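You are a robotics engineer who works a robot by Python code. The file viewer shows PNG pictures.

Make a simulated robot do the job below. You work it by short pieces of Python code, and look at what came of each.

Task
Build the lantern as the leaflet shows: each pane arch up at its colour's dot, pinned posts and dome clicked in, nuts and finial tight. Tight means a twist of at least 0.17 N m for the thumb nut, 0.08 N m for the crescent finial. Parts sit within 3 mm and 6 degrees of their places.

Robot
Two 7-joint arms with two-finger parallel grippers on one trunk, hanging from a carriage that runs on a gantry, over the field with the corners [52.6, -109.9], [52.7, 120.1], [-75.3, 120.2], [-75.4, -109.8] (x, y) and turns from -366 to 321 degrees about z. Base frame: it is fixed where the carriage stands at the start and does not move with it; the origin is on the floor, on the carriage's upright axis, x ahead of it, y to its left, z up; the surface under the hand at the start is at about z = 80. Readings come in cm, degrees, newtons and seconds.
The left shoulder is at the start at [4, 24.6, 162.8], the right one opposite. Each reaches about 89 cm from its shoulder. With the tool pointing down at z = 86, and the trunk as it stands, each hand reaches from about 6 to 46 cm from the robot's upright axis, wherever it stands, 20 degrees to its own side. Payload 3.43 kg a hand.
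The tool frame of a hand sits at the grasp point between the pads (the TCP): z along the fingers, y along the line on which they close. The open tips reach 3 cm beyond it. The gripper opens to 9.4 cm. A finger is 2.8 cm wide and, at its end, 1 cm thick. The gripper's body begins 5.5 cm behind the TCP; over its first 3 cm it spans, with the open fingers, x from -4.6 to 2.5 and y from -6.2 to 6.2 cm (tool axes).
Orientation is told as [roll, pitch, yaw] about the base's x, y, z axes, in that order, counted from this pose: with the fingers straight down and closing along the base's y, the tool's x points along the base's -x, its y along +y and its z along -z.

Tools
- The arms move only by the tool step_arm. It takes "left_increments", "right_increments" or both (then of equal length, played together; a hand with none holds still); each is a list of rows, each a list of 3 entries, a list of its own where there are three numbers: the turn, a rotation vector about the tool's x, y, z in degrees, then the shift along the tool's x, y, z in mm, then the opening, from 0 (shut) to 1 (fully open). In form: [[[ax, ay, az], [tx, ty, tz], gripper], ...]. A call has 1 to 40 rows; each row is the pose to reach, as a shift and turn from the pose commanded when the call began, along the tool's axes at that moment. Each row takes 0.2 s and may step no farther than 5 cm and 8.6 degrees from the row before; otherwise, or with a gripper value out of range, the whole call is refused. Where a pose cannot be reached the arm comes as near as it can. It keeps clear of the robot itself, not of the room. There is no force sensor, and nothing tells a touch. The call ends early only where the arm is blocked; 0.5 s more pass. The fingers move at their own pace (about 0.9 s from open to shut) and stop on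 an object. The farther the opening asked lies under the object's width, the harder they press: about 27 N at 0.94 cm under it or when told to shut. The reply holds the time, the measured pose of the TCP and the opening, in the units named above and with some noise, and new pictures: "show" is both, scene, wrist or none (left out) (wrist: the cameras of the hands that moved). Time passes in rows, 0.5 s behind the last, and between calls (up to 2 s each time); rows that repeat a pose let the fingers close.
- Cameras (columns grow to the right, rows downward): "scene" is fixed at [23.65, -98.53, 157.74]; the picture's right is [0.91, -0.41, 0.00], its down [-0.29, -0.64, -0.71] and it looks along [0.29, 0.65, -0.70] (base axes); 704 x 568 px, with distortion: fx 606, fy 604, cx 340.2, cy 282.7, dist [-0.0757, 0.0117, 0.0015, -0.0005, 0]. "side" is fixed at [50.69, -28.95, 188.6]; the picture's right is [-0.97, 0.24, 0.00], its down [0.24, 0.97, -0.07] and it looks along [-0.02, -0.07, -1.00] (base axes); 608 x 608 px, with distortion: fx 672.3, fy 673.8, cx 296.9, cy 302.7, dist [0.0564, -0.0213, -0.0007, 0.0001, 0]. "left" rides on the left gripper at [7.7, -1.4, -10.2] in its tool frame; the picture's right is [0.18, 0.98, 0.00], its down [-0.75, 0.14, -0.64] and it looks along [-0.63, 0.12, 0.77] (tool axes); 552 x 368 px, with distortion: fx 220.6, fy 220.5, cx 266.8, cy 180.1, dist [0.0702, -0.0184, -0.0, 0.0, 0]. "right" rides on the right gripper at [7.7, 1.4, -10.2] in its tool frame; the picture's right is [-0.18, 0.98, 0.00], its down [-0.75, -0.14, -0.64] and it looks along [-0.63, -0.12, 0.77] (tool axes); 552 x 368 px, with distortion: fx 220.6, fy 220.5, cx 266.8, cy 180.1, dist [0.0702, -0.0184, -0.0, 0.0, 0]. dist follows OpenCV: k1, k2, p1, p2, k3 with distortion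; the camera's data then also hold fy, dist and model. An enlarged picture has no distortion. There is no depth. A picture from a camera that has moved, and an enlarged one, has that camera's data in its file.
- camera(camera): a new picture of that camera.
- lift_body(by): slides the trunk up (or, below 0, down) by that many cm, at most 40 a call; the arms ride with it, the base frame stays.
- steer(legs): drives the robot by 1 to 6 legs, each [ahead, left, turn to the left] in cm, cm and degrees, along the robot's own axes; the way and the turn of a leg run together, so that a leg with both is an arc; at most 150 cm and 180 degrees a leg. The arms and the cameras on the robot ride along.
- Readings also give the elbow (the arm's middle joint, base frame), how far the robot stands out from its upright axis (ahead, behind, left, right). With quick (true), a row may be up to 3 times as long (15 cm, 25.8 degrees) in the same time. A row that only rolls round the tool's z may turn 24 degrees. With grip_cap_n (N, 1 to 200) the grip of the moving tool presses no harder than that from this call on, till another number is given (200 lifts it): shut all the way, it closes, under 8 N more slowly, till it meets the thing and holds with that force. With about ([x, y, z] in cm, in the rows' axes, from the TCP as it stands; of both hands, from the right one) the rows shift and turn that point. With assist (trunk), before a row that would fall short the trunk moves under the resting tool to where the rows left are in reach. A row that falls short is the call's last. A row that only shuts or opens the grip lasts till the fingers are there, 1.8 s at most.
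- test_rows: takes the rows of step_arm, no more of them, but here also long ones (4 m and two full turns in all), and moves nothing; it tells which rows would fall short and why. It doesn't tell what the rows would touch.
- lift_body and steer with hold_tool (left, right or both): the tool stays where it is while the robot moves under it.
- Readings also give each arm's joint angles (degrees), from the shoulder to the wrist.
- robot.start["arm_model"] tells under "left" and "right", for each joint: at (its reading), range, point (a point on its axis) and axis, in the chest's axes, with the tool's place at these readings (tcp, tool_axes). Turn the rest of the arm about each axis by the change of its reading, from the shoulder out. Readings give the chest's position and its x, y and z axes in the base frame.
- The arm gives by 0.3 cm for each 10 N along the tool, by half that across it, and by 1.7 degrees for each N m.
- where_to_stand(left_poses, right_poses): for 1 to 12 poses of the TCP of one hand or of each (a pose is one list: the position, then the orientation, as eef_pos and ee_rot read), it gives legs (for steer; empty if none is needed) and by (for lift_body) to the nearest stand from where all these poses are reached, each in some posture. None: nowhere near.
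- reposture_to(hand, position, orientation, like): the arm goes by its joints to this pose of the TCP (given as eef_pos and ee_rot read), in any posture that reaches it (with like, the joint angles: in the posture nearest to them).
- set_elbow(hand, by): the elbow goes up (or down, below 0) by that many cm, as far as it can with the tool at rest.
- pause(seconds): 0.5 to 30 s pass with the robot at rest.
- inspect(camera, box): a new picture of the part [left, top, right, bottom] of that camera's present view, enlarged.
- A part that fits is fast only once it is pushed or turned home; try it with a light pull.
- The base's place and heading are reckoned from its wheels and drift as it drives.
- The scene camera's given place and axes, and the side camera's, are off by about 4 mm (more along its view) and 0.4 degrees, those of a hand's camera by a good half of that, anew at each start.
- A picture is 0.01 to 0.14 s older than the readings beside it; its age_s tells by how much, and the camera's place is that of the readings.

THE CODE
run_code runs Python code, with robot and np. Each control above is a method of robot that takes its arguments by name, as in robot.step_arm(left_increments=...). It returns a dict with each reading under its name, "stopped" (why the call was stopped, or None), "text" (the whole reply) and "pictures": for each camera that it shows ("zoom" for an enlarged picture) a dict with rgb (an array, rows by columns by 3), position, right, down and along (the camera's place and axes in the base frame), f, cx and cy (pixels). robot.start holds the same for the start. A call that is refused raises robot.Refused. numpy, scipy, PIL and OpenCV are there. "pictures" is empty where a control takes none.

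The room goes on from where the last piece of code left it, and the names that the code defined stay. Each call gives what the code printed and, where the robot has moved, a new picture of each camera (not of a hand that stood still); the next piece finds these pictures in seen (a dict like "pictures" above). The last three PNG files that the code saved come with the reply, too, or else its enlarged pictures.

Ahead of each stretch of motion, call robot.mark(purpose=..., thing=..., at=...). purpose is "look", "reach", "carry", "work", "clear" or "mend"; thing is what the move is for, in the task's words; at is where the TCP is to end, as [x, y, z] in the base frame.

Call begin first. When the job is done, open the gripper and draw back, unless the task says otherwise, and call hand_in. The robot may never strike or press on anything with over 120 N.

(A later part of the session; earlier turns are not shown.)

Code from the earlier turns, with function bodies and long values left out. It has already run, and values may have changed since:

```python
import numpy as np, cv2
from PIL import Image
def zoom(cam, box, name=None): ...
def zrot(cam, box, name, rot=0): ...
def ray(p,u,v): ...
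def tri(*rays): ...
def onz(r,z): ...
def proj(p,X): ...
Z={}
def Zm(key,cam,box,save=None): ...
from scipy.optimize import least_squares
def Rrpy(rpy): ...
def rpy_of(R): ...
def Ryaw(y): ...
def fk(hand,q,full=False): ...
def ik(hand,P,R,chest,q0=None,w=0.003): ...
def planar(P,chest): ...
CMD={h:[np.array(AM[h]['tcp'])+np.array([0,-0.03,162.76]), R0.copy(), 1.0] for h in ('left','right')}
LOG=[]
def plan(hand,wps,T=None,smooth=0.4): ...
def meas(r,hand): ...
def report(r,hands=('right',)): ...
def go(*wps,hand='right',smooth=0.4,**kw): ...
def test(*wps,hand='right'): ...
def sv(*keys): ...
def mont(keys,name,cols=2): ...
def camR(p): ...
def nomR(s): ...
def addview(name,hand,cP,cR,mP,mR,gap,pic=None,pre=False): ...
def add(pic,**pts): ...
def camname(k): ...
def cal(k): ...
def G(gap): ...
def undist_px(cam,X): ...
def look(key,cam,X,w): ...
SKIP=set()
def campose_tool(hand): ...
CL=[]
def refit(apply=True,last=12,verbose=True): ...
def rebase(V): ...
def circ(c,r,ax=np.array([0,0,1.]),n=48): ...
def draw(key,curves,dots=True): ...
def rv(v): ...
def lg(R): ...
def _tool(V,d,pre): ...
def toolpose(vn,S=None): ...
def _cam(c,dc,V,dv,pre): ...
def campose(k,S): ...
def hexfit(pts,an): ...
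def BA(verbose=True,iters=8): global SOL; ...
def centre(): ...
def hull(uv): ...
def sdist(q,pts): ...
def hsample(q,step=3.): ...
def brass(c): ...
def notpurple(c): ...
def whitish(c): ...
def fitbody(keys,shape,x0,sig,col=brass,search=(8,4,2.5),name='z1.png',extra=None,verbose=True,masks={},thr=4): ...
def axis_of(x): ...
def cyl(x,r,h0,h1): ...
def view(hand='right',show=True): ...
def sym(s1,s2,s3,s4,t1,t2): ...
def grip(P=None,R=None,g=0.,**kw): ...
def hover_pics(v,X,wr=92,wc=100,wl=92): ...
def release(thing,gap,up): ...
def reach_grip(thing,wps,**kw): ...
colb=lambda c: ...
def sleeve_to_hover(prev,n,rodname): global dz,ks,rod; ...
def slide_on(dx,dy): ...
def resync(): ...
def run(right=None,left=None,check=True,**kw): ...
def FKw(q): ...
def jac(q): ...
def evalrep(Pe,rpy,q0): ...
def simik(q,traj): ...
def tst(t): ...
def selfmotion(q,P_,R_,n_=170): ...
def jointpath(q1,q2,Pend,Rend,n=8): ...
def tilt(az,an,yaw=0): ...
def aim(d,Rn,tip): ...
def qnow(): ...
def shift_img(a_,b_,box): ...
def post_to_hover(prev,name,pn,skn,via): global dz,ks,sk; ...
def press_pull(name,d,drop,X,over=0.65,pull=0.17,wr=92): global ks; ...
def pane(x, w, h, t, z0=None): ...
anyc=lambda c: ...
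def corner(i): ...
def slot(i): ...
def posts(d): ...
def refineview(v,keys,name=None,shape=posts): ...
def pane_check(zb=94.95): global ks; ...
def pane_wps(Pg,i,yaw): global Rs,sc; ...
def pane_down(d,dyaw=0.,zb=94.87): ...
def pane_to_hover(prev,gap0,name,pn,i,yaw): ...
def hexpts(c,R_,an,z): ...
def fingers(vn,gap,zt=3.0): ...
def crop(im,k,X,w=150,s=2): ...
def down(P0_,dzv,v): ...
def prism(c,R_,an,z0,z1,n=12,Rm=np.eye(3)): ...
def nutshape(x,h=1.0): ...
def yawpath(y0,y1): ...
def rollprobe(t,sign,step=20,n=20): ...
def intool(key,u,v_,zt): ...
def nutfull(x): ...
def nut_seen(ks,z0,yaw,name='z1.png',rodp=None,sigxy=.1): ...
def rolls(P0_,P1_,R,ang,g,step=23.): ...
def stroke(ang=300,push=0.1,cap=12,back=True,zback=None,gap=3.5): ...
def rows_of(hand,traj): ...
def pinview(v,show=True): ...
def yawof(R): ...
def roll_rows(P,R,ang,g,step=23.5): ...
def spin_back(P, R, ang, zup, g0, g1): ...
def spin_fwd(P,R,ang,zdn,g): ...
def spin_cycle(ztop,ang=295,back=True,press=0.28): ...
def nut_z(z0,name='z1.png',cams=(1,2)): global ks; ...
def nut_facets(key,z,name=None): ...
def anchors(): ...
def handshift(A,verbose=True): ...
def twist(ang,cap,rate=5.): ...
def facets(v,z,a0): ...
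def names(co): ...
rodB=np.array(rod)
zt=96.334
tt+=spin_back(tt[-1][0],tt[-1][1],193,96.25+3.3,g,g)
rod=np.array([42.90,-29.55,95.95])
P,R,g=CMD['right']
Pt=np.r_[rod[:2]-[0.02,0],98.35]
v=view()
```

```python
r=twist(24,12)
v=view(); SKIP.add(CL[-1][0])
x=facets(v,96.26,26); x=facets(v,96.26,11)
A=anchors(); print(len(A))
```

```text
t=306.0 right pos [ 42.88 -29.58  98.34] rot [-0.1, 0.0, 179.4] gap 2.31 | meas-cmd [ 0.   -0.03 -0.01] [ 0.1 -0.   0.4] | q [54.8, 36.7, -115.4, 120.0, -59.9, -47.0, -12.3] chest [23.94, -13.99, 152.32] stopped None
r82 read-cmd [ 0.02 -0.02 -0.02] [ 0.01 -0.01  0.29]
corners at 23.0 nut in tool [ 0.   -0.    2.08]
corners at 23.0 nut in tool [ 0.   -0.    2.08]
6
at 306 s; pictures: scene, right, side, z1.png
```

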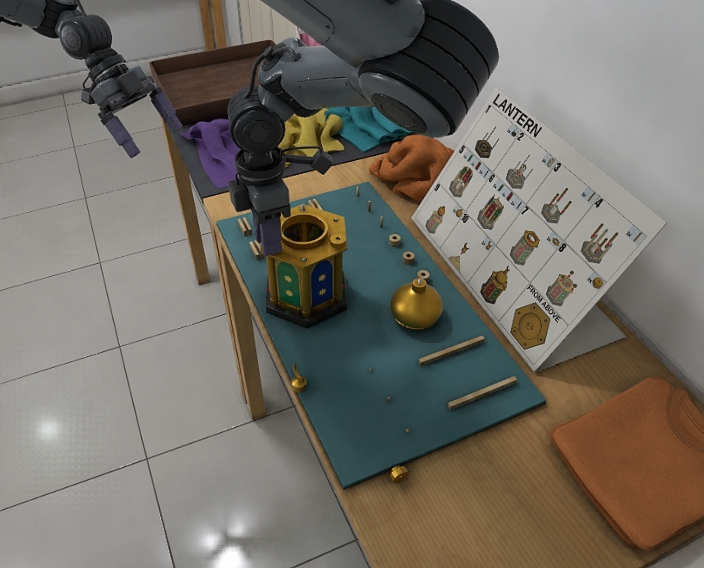

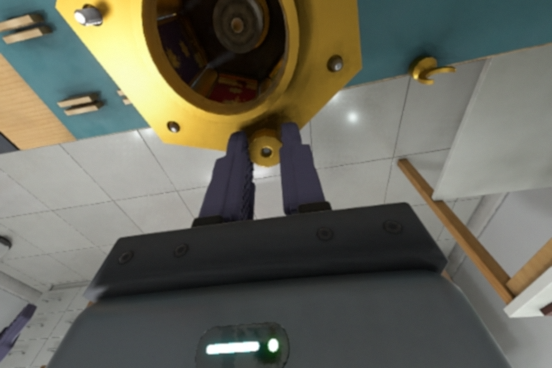

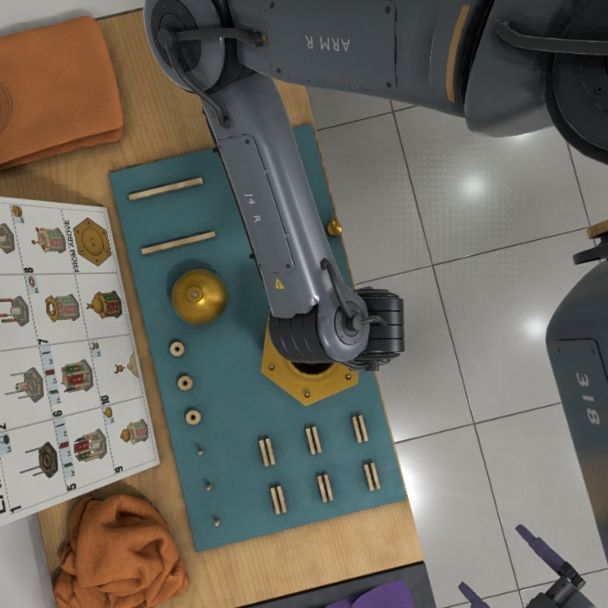

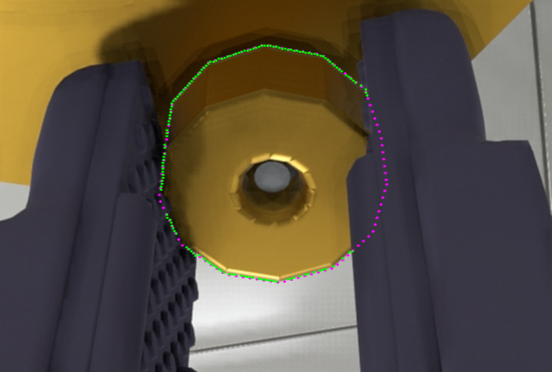

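```python
r=release('thumb nut 2',3.3,0)
v=view()
d=handshift(A); print('torque est',d[5]/1.7)
x=facets(v,96.26,23)
N3=np.array([48.2,-65.3,81.3])
look('c83_n3','scene',N3,70); look('s83_n3','side',N3,60)
def nutside(x):
    # x: disc centre xyz, azimuth of the boss, elevation, roll
    az,el=np.radians(x[3]),np.radians(x[4]); b=np.array([np.cos(az)*np.cos(el),np.sin(az)*np.cos(el),np.sin(el)])
    e1=np.cross([0,0,1],b); e1/=np.linalg.norm(e1); zz=-b; Rm=np.c_[e1,np.cross(zz,e1),zz]
    return [prism(x[:3],1.25,x[5],-0.5,0.5,Rm=Rm),prism(x[:3],0.66,x[5],-0.98,-0.5,Rm=Rm)]
x3=fitbody(['c83_n3','s71_n3','c71_n3'],nutside,[*N3,90,0,15],[.5,.5,.3,10,3,5],col=colb,search=(25,12,6,3),name='z2.png')
```

```text
t=307.0 right pos [ 42.88 -29.58  98.34] rot [-0.1, 0.0, 179.3] gap 3.24 | meas-cmd [ 0.   -0.03 -0.01] [ 0.1 -0.   0.3] | q [54.8, 36.7, -115.4, 120.0, -59.9, -47.0, -12.3] chest [23.94, -13.99, 152.32] stopped None
r83 read-cmd [ 0.02 -0.01 -0.02] [ 0.02 -0.01  0.23]
5 anchors; shift [ 0.002  0.004 -0.004] turn [-0.006  0.    -0.016] sd yaw 0.01 rms 0.16
torque est -0.009374914453661743
corners at 23.5 nut in tool [ 0.   -0.    2.08]
fit [ 48.324 -65.232  80.978  92.23   35.469  11.051] delta [ 0.124  0.068 -0.322  2.23  35.469 -3.949] inl {'c83_n3': 34, 's71_n3': 20, 'c71_n3': 33}
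at 307 s; pictures: scene, right, side, z1.png
```

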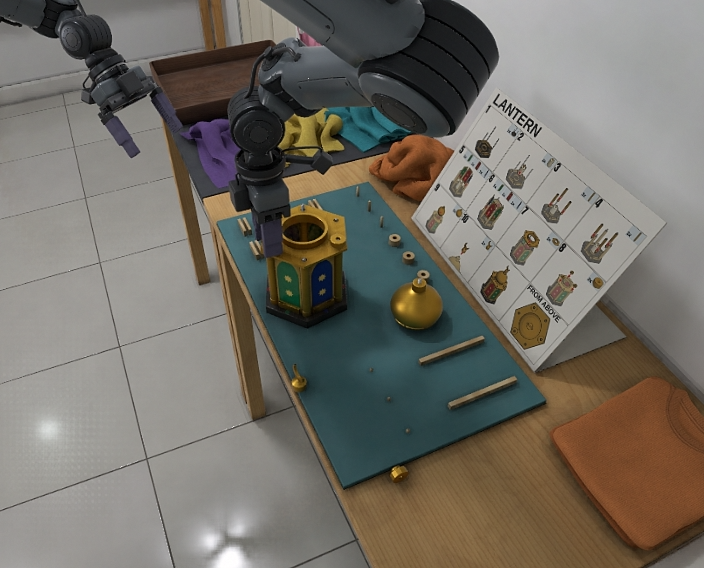

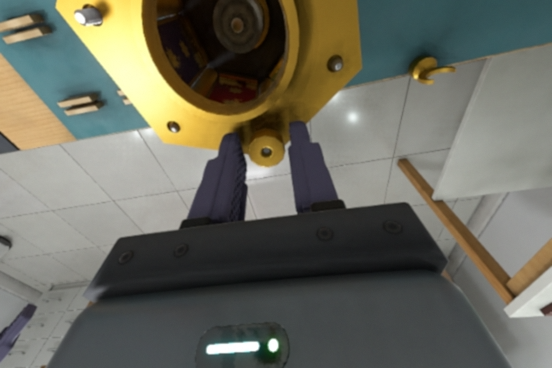

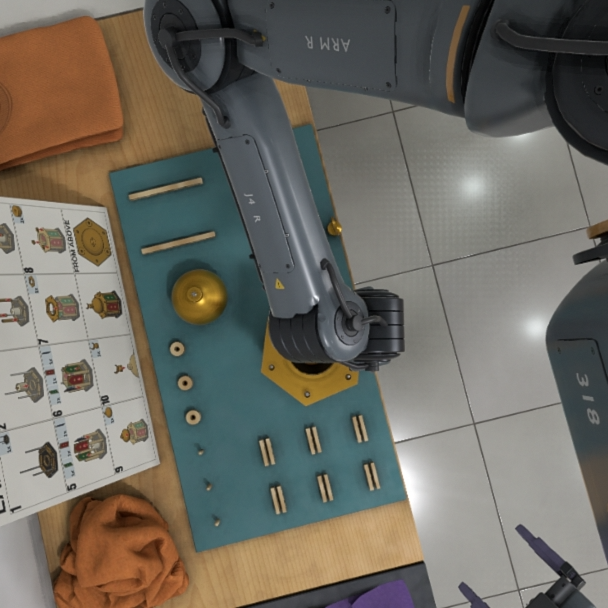

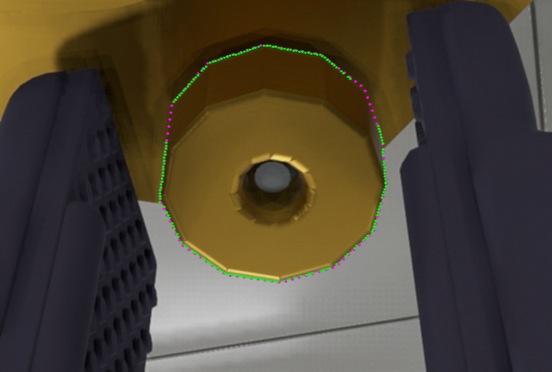

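```python
x=nut_z(96.25,cams=(0,1,2))
look('l84_b','left',rod+[0,0,-1],30); look('c84_b','scene',rod+[0,0,-0.5],40); look('l84_c','left',rodB+[0,0,-1],30); look('c84_c','scene',rodB+[0,0,-0.5],40)
mont(['l84_b','l84_c','c84_b','c84_c'],'z2.png')
xb=fitbody(['c84_c'],lambda x:[prism(x[:3],1.23,0,-1.0,0,n=48)],[*rodB[:2],96.25],[.02,.02,.2],col=colb,name=None,search=(6,4,2.5))
xb=fitbody(['c84_b'],lambda x:[prism(x[:3],1.23,0,-1.0,0,n=48)],[*rod[:2],96.25],[.02,.02,.2],col=colb,name=None,search=(6,4,2.5))
```

```text
fit [ 42.904 -29.57   96.268] delta [ 0.004 -0.02   0.018] inl {'r84_a': 114, 'l84_a': 21, 'c84_a': 23}
z2.png tile 704 570
fit [ 53.28  -32.645  95.57 ] delta [ 0.363  0.726 -0.68 ] inl {'c84_c': 175}
fit [ 42.925 -29.552  96.251] delta [ 0.025 -0.002  0.001] inl {'c84_b': 35}
at 307 s; pictures: z1.png, z2.png
```

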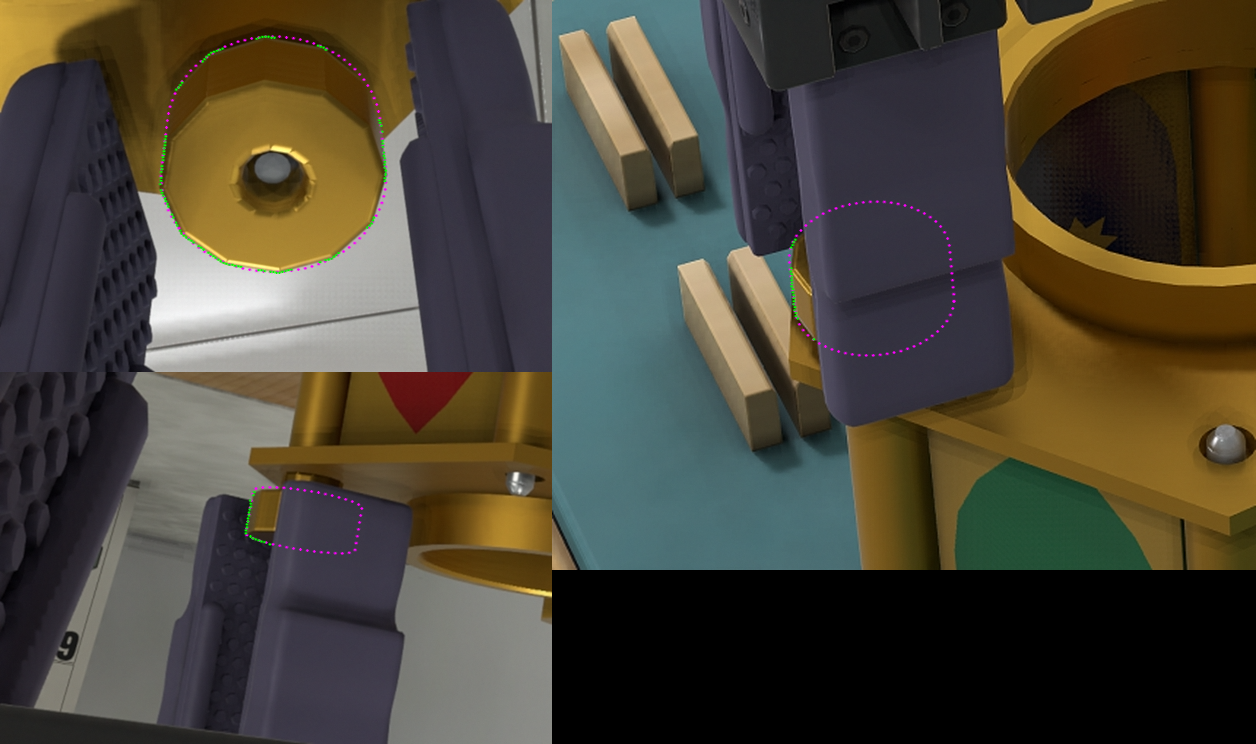

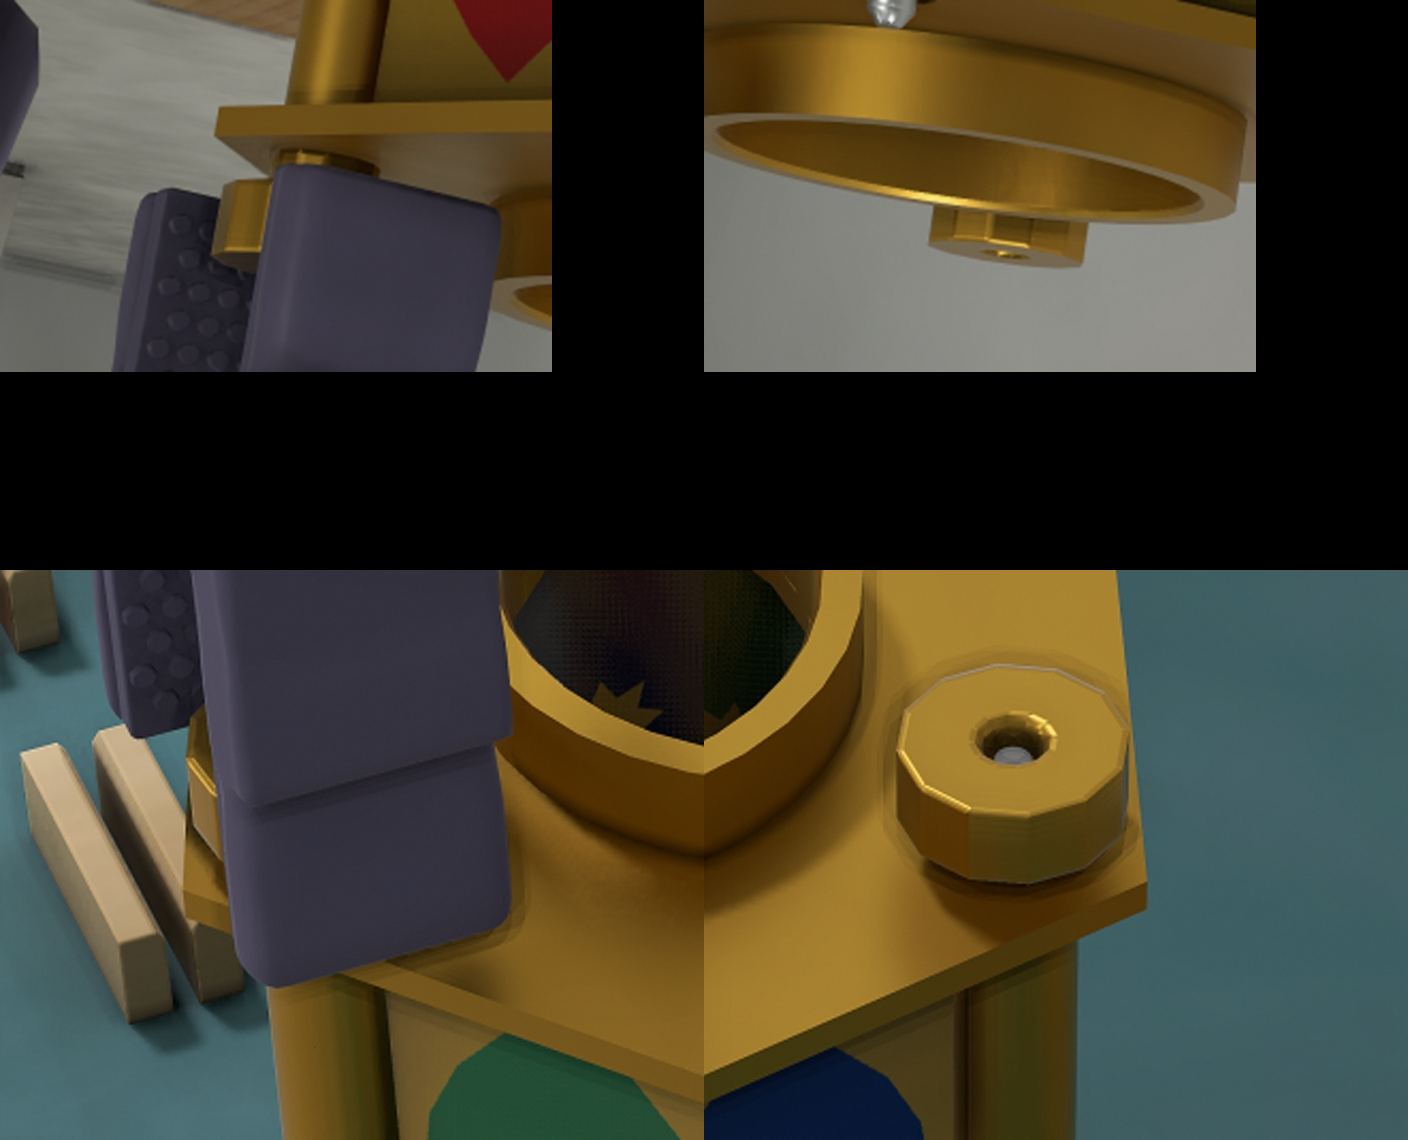

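```python
P,R,g=CMD['right']; Pu=np.r_[P[:2],99.57]
robot.mark(purpose='work',thing='thumb nut 2',at=Pt.round(2).tolist())
tt=[(np.r_[P[:2],99.1],Ryaw(186),G(3.3)),(Pu,Ryaw(194),G(3.3)),(Pu,Ryaw(210),G(3.3)),(Pu,Ryaw(220),G(3.3)),(Pu,Ryaw(220),G(1.0))]
tt+=spin_fwd(Pu,Ryaw(220),190,96.26+3.0-0.05-0.28,G(1.0))
Re=tt[-1][1]
tt+=[(Pu-[0,0,0.1],Re,G(1.0)),(Pu-[0,0,0.1],Re,G(3.4)),(0.5*(Pu+Pt),Re,G(3.4)),(Pt,Re,G(3.4))]
print(tst(tt+[(Pt,Ryaw(16),0),(Pt,Ryaw(2),0)]))
r=run(right=tt)
v=view()
x=facets(v,96.25,0); x=facets(v,96.25,15)
```

```text
every row is in reach
t=313.7 right pos [ 42.97 -29.48  98.42] rot [-0.1, 0.1, 30.1] gap 3.42 | meas-cmd [0.09 0.07 0.07] [-0.14  0.04  0.1 ] | q [37.7, 41.2, -94.0, 119.1, -70.8, -52.6, 130.0] chest [23.94, -13.99, 152.22] stopped None
r85 read-cmd [-0.02  0.06  0.03] [-0.14  0.08  0.06]
corners at 26.1 nut in tool [-0.03 -0.06  2.11]
corners at 26.1 nut in tool [-0.03 -0.06  2.11]
at 314 s; pictures: scene, right, side, z1.png
```

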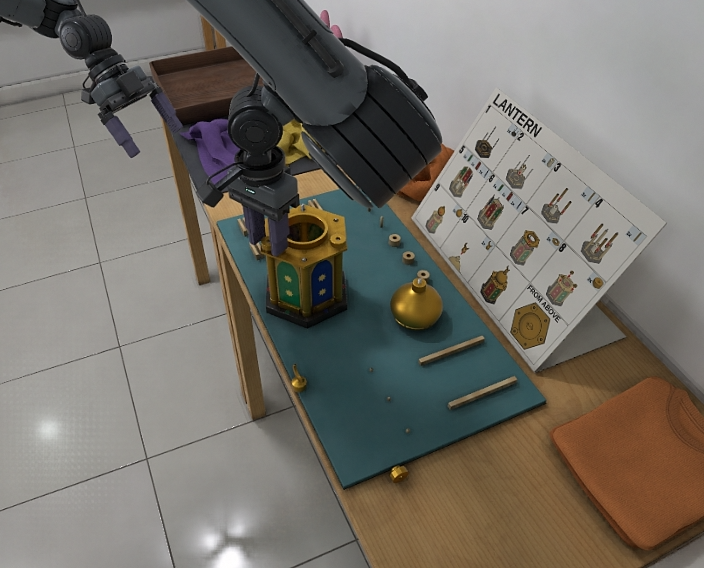

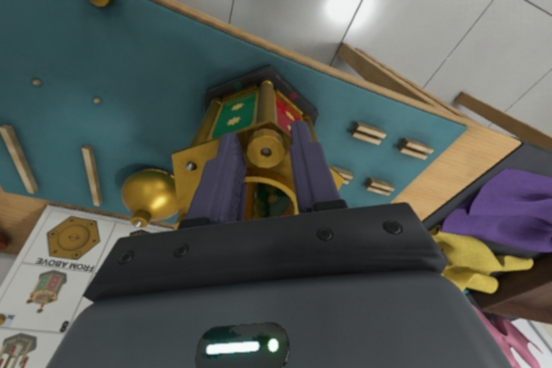

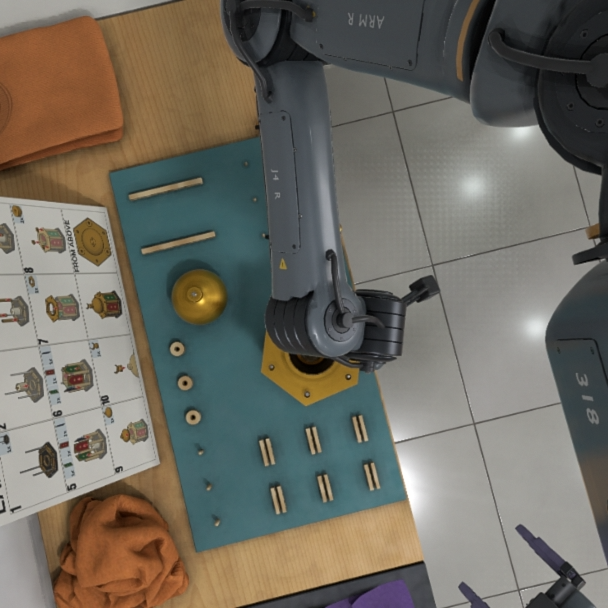

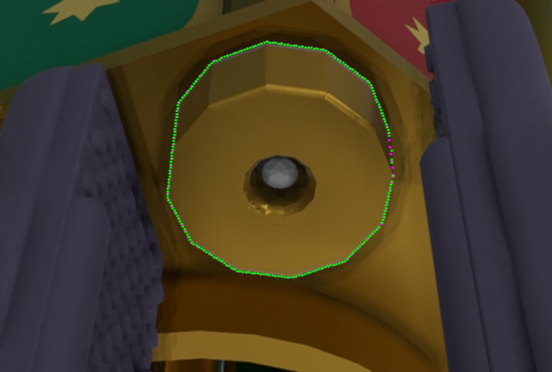

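```python
r=twist(31,12)
v=view(); SKIP.add(CL[-1][0])
x=facets(v,96.25,26)
A=anchors(); print(len(A))
look('l86_b','left',rod+[0,0,-1],30); look('c86_b','scene',rod+[0,0,-0.5],70); mont(['l86_b','c86_b'],'z2.png')
```

```text
t=317.1 right pos [ 42.96 -29.53  98.41] rot [-0.1, 0.1, -0.8] gap 2.42 | meas-cmd [0.08 0.02 0.06] [-0.1  0.1  0.2] | q [32.9, 41.7, -88.1, 118.8, -73.2, -54.0, 158.8] chest [23.94, -14.0, 152.22] stopped None
r86 read-cmd [ 0.   -0.06 -0.02] [-0.07  0.11  0.21]
corners at 26.1 nut in tool [-0.06 -0.    2.09]
11
z2.png tile 704 570
at 317 s; pictures: scene, right, side, z1.png, z2.png
```

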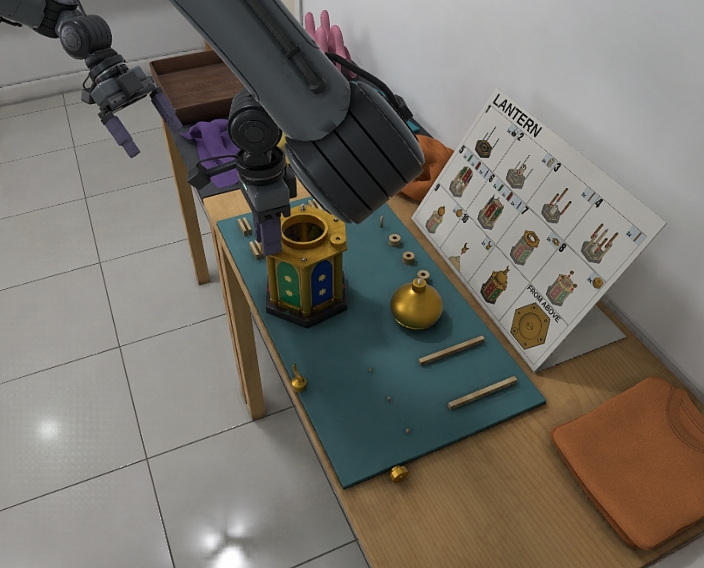

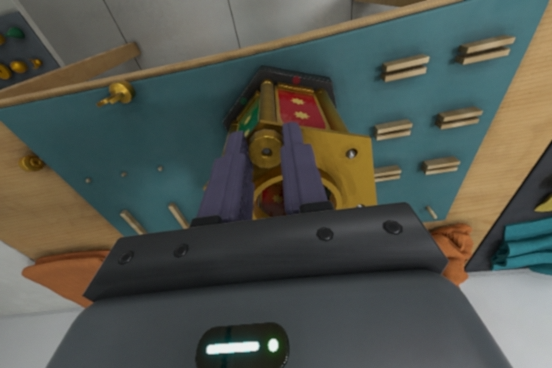

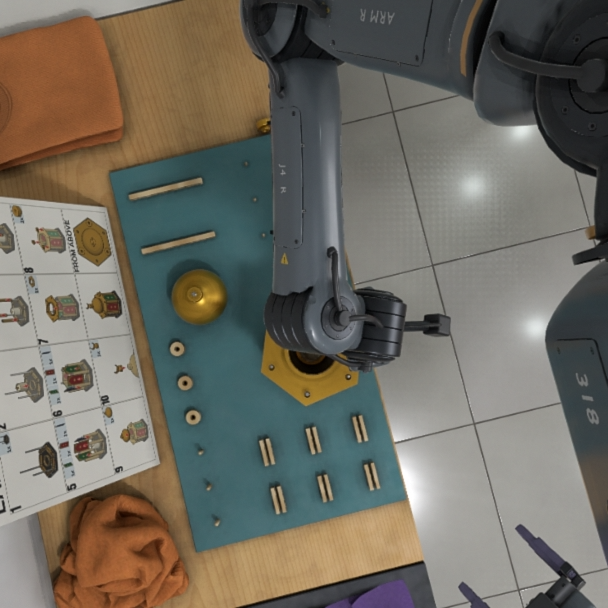

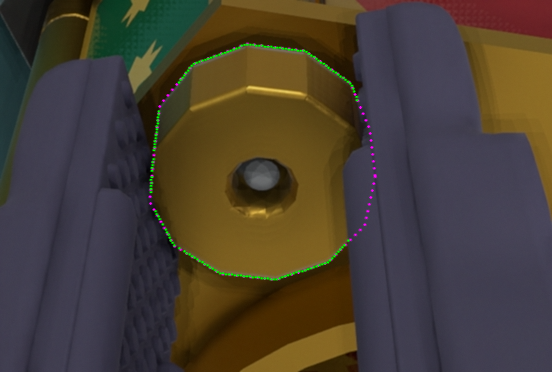

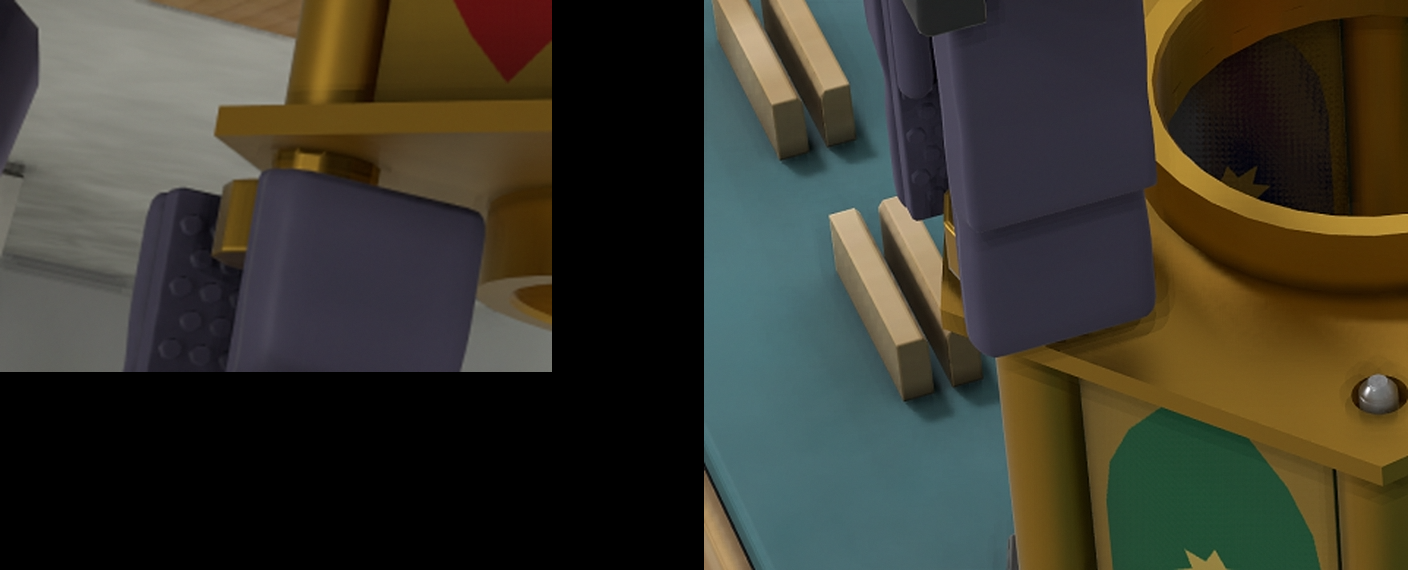

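```python
r=release('thumb nut 2',3.3,0)
v=view()
d=handshift(A); print('torque est',d[5]/1.7)
x=facets(v,96.25,26)
look(v+'_n3','right',N3,92); look(v+'_fi','right',[40.1,-45.5,83],92)
print(Z[v+'_n3']['rgb'].shape)
mont([v+'_n3',v+'_fi'],'z2.png')
```

```text
t=317.9 right pos [ 42.97 -29.53  98.41] rot [-0.1, 0.1, -0.8] gap 3.31 | meas-cmd [0.09 0.02 0.06] [-0.1  0.1  0.2] | q [32.9, 41.7, -88.1, 118.8, -73.2, -54.0, 158.8] chest [23.94, -14.0, 152.22] stopped None
r87 read-cmd [ 0.01 -0.06 -0.02] [-0.07  0.1   0.2 ]
11 anchors; shift [-0.011 -0.008  0.02 ] turn [ 0.035 -0.009  0.016] sd yaw 0.01 rms 0.74
torque est 0.009574599064509713
corners at 26.1 nut in tool [-0.05 -0.    2.09]
(372, 552, 3)
z2.png tile 552 372
at 318 s; pictures: scene, right, side, z1.png, z2.png
```

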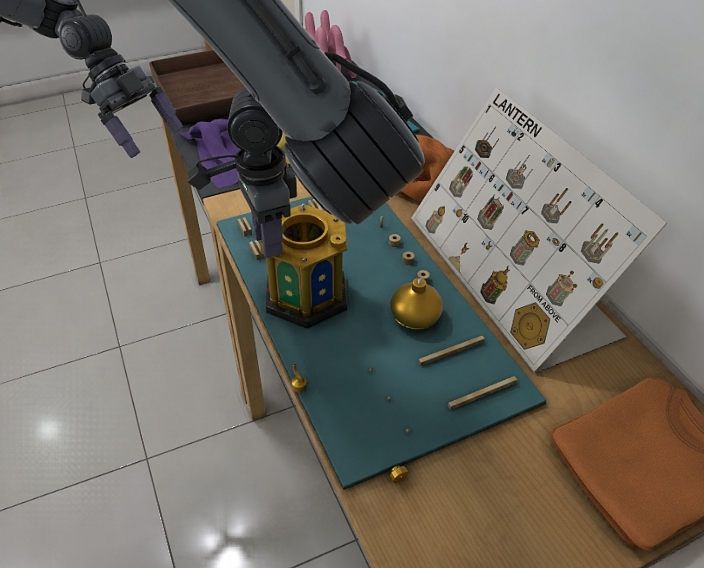

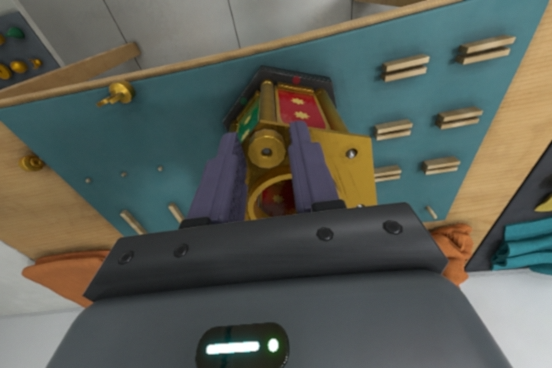

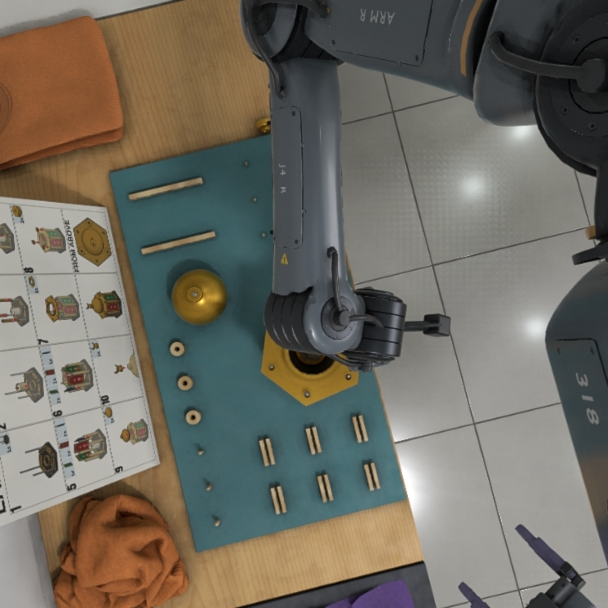

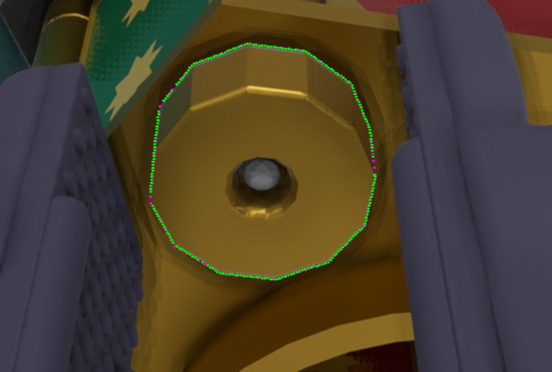

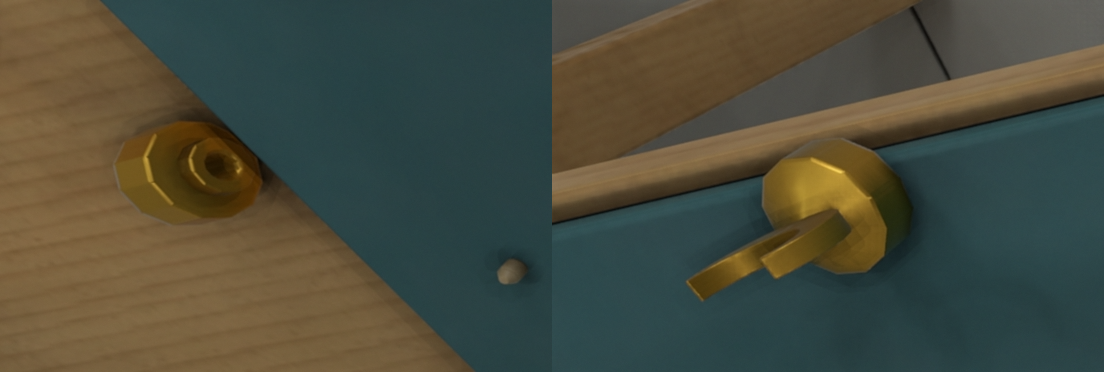

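```python
kk=['r71_a','r81_a','r83_a','r85_a','r87_a']
tiles=[]
for k in kk:
    p=cal(k); rr=rodB if k=='r71_a' else rod
    x=fitbody([k],lambda x:[prism(np.r_[x[:2],96.25],1.25,x[2],-1.0,0)],[*rr[:2],14 if k=='r71_a' else 25],[.2,.2,10],col=colb,search=(10,5,2.5),verbose=False,name=None)
    im=Z[k]['rgb'].astype(int); c=proj(p,np.r_[x[:2],96.25])[0]
    yy,xx=np.mgrid[:im.shape[0],:im.shape[1]]
    m=(np.hypot(xx-c[0],yy-c[1]+12)<30)&(im[...,2]>0.85*im[...,0])&(im.sum(-1)>150)
    cu,cv_=xx[m].mean(),yy[m].mean()
    o,d=ray(p,cu,cv_)
    s=least_squares(lambda z:proj(p,np.r_[x[:2],z[0]])[0]-[cu,cv_],[95.95])
    print(k,'n',m.sum(),'depth of tip',round(96.25-s.x[0],3),s.fun.round(1),'top edge',yy[m].min()-c[1])
    u0,v0=int(c[0]),int(c[1]); t_=cv2.resize(Z[k]['rgb'][v0-50:v0+50,u0-50:u0+50],None,fx=3,fy=3,interpolation=cv2.INTER_CUBIC)
    cv2.circle(t_,(int((c[0]-u0+50)*3),int((c[1]-v0+50)*3)),2,(255,0,255),-1); tiles.append(t_)
Image.fromarray(np.hstack(tiles)).save('z1.png')
look('l87_b','left',rod+[0,0,-1],30)
print(shift_img('l84_b','l87_b',[200,150,260,290]))
for k in ['l76_a','l77_a','l78_a','l79_a','l80_a','l84_a']: print(k,Z[k]['cx'],Z[k]['cy'])
a_=[cv2.resize(Z[k]['rgb'][90:290,190:400],None,fx=3,fy=3,interpolation=cv2.INTER_CUBIC) for k in ['l84_b','l87_b']]
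Image.fromarray(np.hstack(a_)).save('z2.png')
```

```text
r71_a n 496 depth of tip 0.264 [0.3 0. ] top edge -25.67920279291687
r81_a n 864 depth of tip 0.295 [-0.1 -0. ] top edge -28.743801810834128
r83_a n 844 depth of tip 0.297 [-0.2 -0. ] top edge -28.994518692431484
r85_a n 836 depth of tip 0.284 [0. 0.] top edge -27.900211469843356
r87_a n 827 depth of tip 0.289 [0.2 0. ] top edge -28.762403477459486
[-0.23  2.4 ]
l76_a 818.6 168.5
l77_a 818.6 168.5
l78_a 818.6 168.5
l79_a 818.6 168.5
l80_a 818.6 168.5
l84_a 819.6 159.2
at 318 s; pictures: z1.png, z2.png
```

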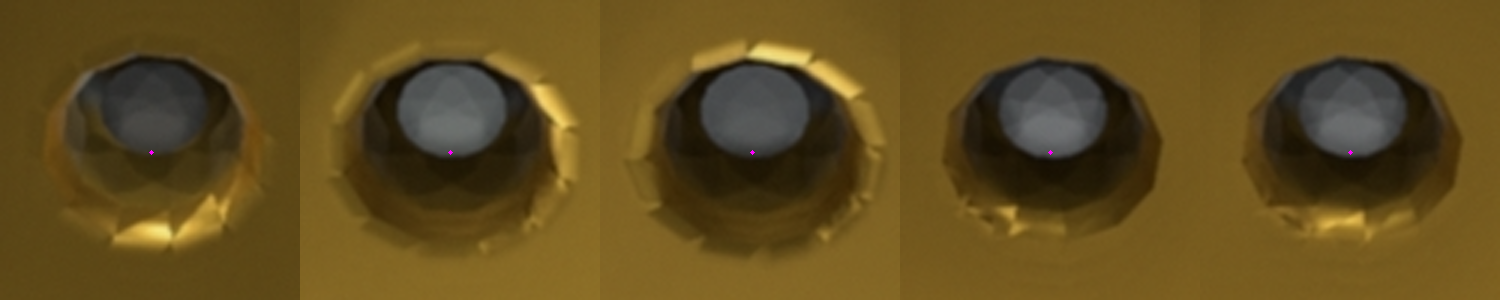

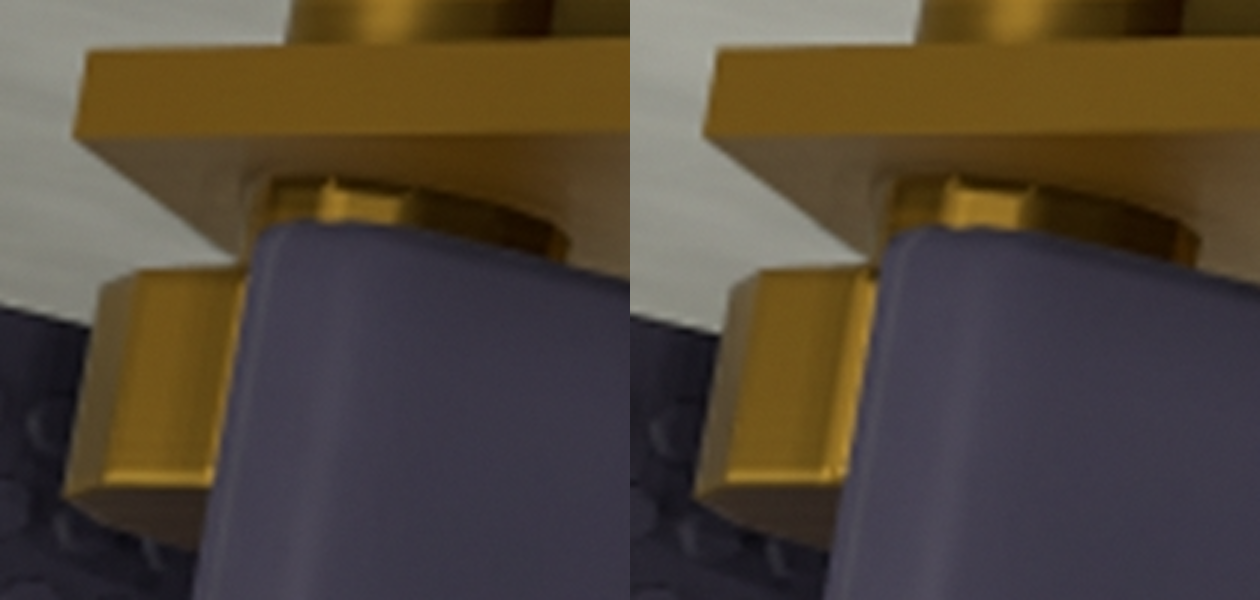

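```python
P,R,g=CMD['right']
robot.mark(purpose='work',thing='thumb nut 2',at=P.round(2).tolist())
Rf=Ryaw(11.1)
tt=[(P,Ryaw(5),g),(P,Rf,g),(P,Rf,g),(P,Rf,0.)]
r=run(right=tt,grip_cap_n=12); v=view(); SKIP.add(CL[-1][0]); x=facets(v,96.25,26)
r=run(right=[(P,Ryaw(11.1-14*(i+1)/5),0.) for i in range(5)])
v=view(); SKIP.add(CL[-1][0])
x=facets(v,96.25,26); x=facets(v,96.25,12)
A=anchors(); print(len(A))
```

```text
t=319.9 right pos [ 43.01 -29.53  98.37] rot [0.0, 0.1, 11.3] gap 2.37 | meas-cmd [0.13 0.02 0.02] [-0.02  0.1   0.2 ] | q [35.0, 41.6, -90.9, 118.6, -71.5, -53.2, 147.0] chest [23.93, -14.01, 152.32] stopped None
r88 read-cmd [ 0.    0.06 -0.02] [-0.04  0.15  0.13]
corners at 25.9 nut in tool [-0.03 -0.01  2.09]
t=321.4 right pos [ 42.95 -29.53  98.23] rot [-0.1, 0.1, -2.5] gap 2.42 | meas-cmd [ 0.07  0.02 -0.12] [-0.1  0.1  0.4] | q [32.9, 41.7, -88.2, 118.5, -72.7, -53.9, 160.0] chest [23.93, -14.01, 152.32] stopped None
r89 read-cmd [ 0.01  0.04 -0.1 ] [-0.08  0.14  0.33]
corners at 25.8 nut in tool [ 0.03 -0.    2.05]
corners at 25.8 nut in tool [ 0.03 -0.    2.05]
10
at 321 s; pictures: scene, right, side, z1.png
```

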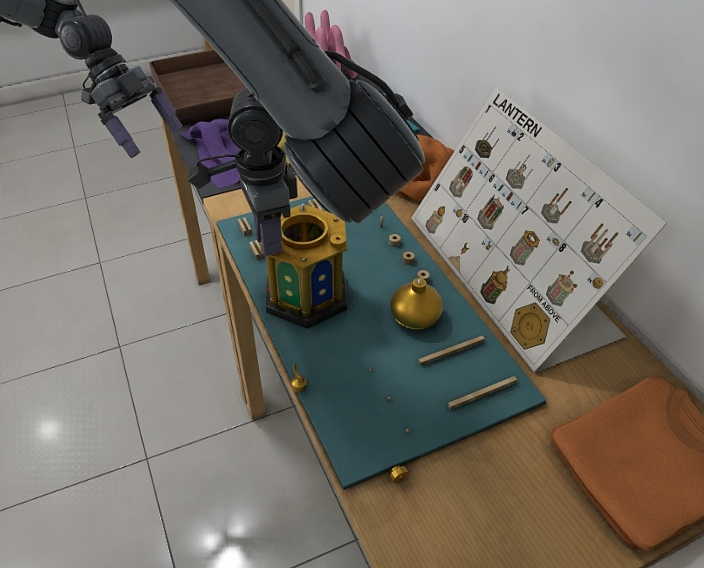

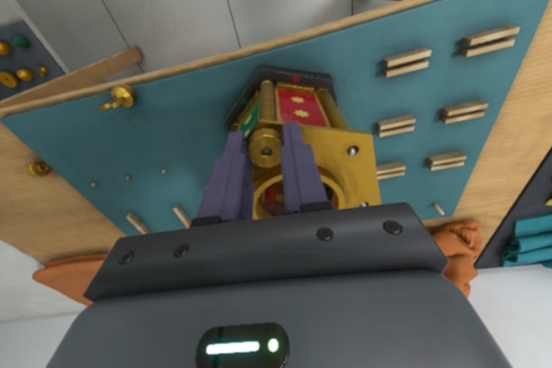

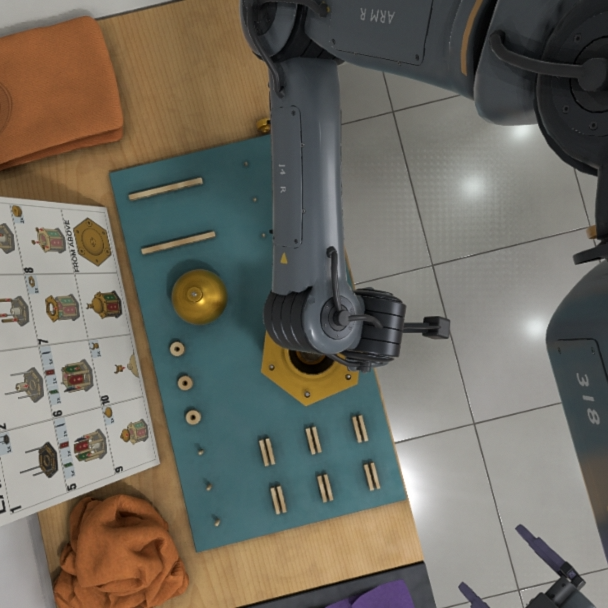

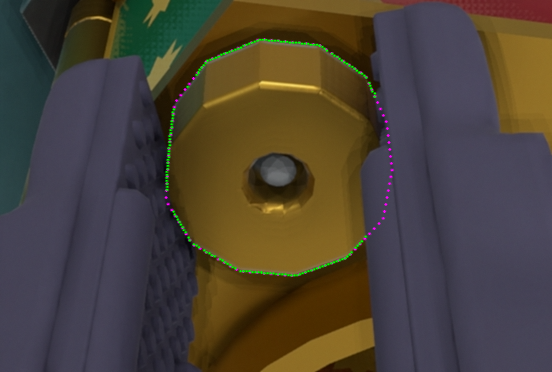

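```python
def abs_anchor_shift(pa_list,Pcmd,Rold,Rnew):
    pass
# compare loaded pictures A (r89) with the unloaded view r87 and r88 through far anchors
print([ (np.round(X,1).tolist()) for X,_,_ in A])
for l in CL[-9:]: print(l[0],rpy_of(l[2]).round(2),lg(l[4]@l[2].T).round(2),(l[3]-l[1]).round(2))
print(r['text'])
```

```text
[[45.1, -23.8, 95.1], [52.2, -60.2, 81.2], [52.2, -48.2, 81.2], [44.6, -14.7, 82.0], [44.6, -7.2, 82.0], [52.1, -14.7, 82.0], [52.1, -7.2, 82.0], [59.6, -14.7, 82.0], [59.6, -7.2, 82.0], [40.1, -45.5, 82.5]]
303.1 [   0.    0. -157.] [ 0.04 -0.15  0.24] [-0.02  0.07 -0.03]
306.0 [  0.   0. 179.] [ 0.01 -0.01  0.29] [ 0.02 -0.02 -0.02]
307.0 [  0.   0. 179.] [ 0.02 -0.01  0.23] [ 0.02 -0.01 -0.02]
307.0 [  0.   0. 179.] [ 0.02 -0.01  0.23] [ 0.02 -0.01 -0.02]
313.7 [ 0.  0. 30.] [-0.14  0.08  0.06] [-0.02  0.06  0.03]
317.1 [ 0.  0. -1.] [-0.07  0.11  0.21] [ 0.   -0.06 -0.02]
317.9 [ 0.  0. -1.] [-0.07  0.1   0.2 ] [ 0.01 -0.06 -0.02]
319.9 [ 0.   0.  11.1] [-0.04  0.15  0.13] [ 0.    0.06 -0.02]
321.4 [ 0.   0.  -2.9] [-0.08  0.14  0.33] [ 0.01  0.04 -0.1 ]
time_s: 321.4
left_eef_pos: [31.82, 5.11, 100.21]
left_ee_rot: [0.0, -39.9, -59.7]
left_finger_gap: 9.38
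left_joint angles: [-62.4, 0.8, 20.3, 122.1, -60.3, -21.3, -22.0]
left_elbow: [-0.99, 12.02, 134.03]
right_eef_pos: [42.95, -29.53, 98.23]
right_ee_rot: [-0.1, 0.1, -2.5]
right_finger_gap: 2.42
right_joint angles: [32.9, 41.7, -88.2, 118.5, -72.7, -53.9, 160.0]
right_elbow: [43.14, -58.95, 129.25]
right joints allow a turn about the tool's z of: [10.0, -360.0]
trunk travel left (down, up): [-67.6, 10.5]
robot x, y, heading: [23.95, -13.6, -0.0]
stands out: [31.3, 32.2, 40.9, 51.4]
chest position: [23.93, -14.01, 152.32]
chest axes: [[1.0, 0.0038, 0.0], [-0.0038, 1.0, 0.0], [0.0, 0.0, 1.0]]
at 321 s; pictures: none, as the robot has not moved
```

```python
r=release('thumb nut 2',3.3,0)
v=view()
d=handshift(A); print('torque est',d[5]/1.7)
x=facets(v,96.25,26)
look('l90_b','left',rod+[0,0,-1],30)
# sub-pixel height of the nut in the left camera
def prof(k,x0,x1,y0,y1):
    g=Z[k]['rgb'][y0:y1,x0:x1].astype(float).mean(1)[:,0]; return g
for k in ['l84_b','l86_b','l87_b','l90_b']:
    g=prof(k,232,250,170,195); dg=np.abs(np.gradient(g))**2; e1=(dg*np.arange(170,195)).sum()/dg.sum()
    g=prof(k,228,246,240,260); w=np.maximum(g-np.median(g),0)**2; e2=(w*np.arange(240,260)).sum()/w.sum()
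    g=prof(k,240,280,95,115); dg=np.abs(np.gradient(g))**2; e0=(dg*np.arange(95,115)).sum()/dg.sum()
    print(k,round(e0,2),round(e1,2),round(e2,2),Z[k]['cy'],Z[k]['f'])
```

```text
t=322.1 right pos [ 42.96 -29.53  98.23] rot [-0.1, 0.0, -2.8] gap 3.33 | meas-cmd [ 0.08  0.02 -0.12] [-0.1  0.   0.1] | q [32.9, 41.7, -88.2, 118.5, -72.7, -54.0, 160.2] chest [23.93, -14.01, 152.32] stopped None
r90 read-cmd [ 0.06  0.05 -0.09] [-0.09  0.07  0.05]
10 anchors; shift [-0.01  -0.015  0.029] turn [ 0.06  -0.018 -0.23 ] sd yaw 0.014 rms 20.53
torque est -0.13523692678729096
corners at 25.9 nut in tool [0.03 0.   2.05]
l84_b 104.65 179.26 248.06 252.8 3595.1
l86_b 104.39 179.07 247.88 252.8 3595.1
l87_b 104.39 179.08 247.8 252.8 3595.1
l90_b 104.39 179.08 247.85 252.8 3595.1
at 322 s; pictures: scene, right, side, z1.png
```

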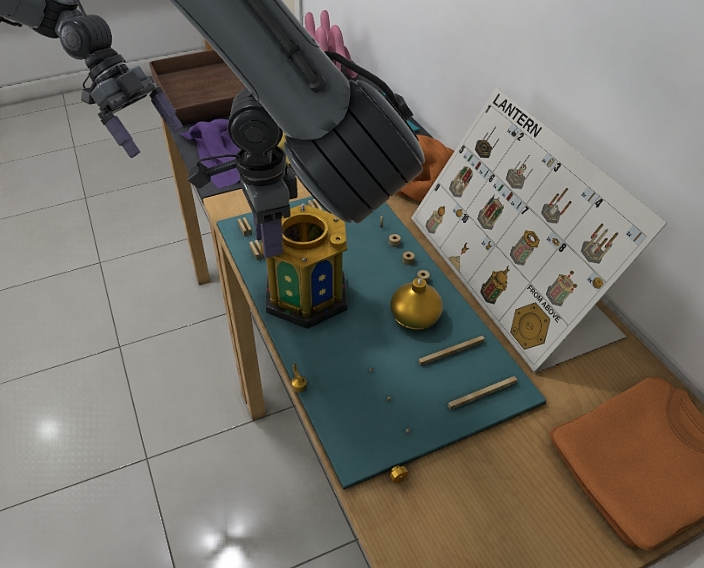

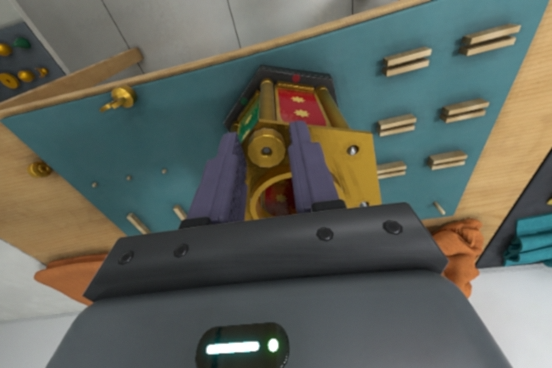

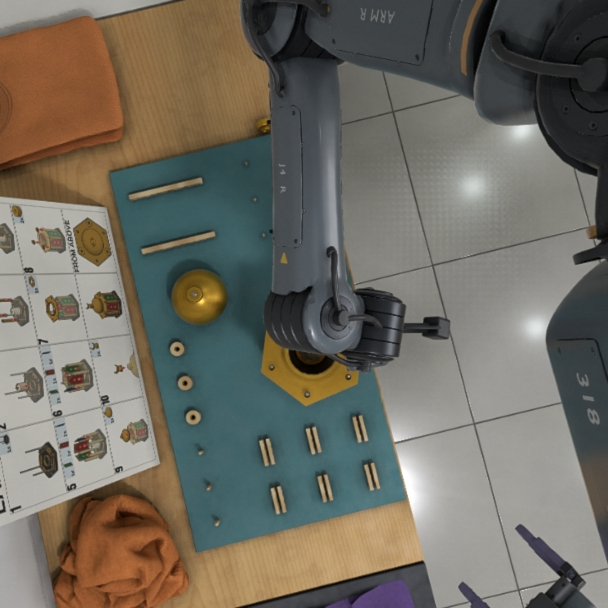

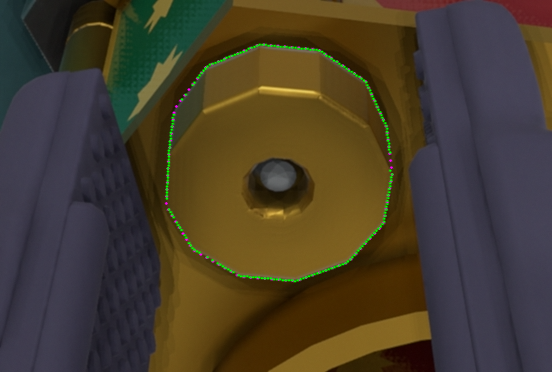

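```python
print([(l[1],l[6]) for l in LOG if l[0]=='right'][-26:])
P,R,g=CMD['right']
robot.mark(purpose='work',thing='thumb nut 2',at=P.round(2).tolist())
Rf=Ryaw(10.9)
tt=[(P,Ryaw(4),g),(P,Rf,g),(P,Rf,g),(P,Rf,0.)]+[(P,Ryaw(10.9-a_),0.) for a_ in (2,4.5,6.5,8,9,9.6,10)]
r=run(right=tt,grip_cap_n=20)
v=view(); SKIP.add(CL[-1][0])
x=facets(v,96.25,26)
A=anchors(); print(len(A))
```

```text
[(212.0, 0.95), (218.6, 0.95), (225.2, 0.95), (231.7, 0.95), (238.4, 0.95), (245.0, 0.95), (246.9, 3.47), (249.5, 2.33), (250.3, 3.21), (256.8, 2.43), (262.6, 2.43), (265.0, 3.48), (274.4, 0.97), (281.4, 0.97), (288.4, 0.97), (295.5, 0.97), (301.6, 0.97), (303.1, 3.39), (306.0, 2.31), (307.0, 3.24), (313.7, 3.42), (317.1, 2.42), (317.9, 3.31), (319.9, 2.37), (321.4, 2.42), (322.1, 3.33)]
t=325.8 right pos [ 42.92 -29.53  98.21] rot [0.0, 0.1, 1.3] gap 2.41 | meas-cmd [ 0.04  0.02 -0.14] [-0.   0.1  0.4] | q [32.8, 41.7, -88.1, 118.5, -72.7, -54.0, 156.0] chest [23.93, -14.01, 152.32] stopped None
r91 read-cmd [ 0.02  0.02 -0.1 ] [-0.03  0.15  0.36]
corners at 25.2 nut in tool [-0.01 -0.    2.05]
12
at 326 s; pictures: scene, right, side, z1.png
```

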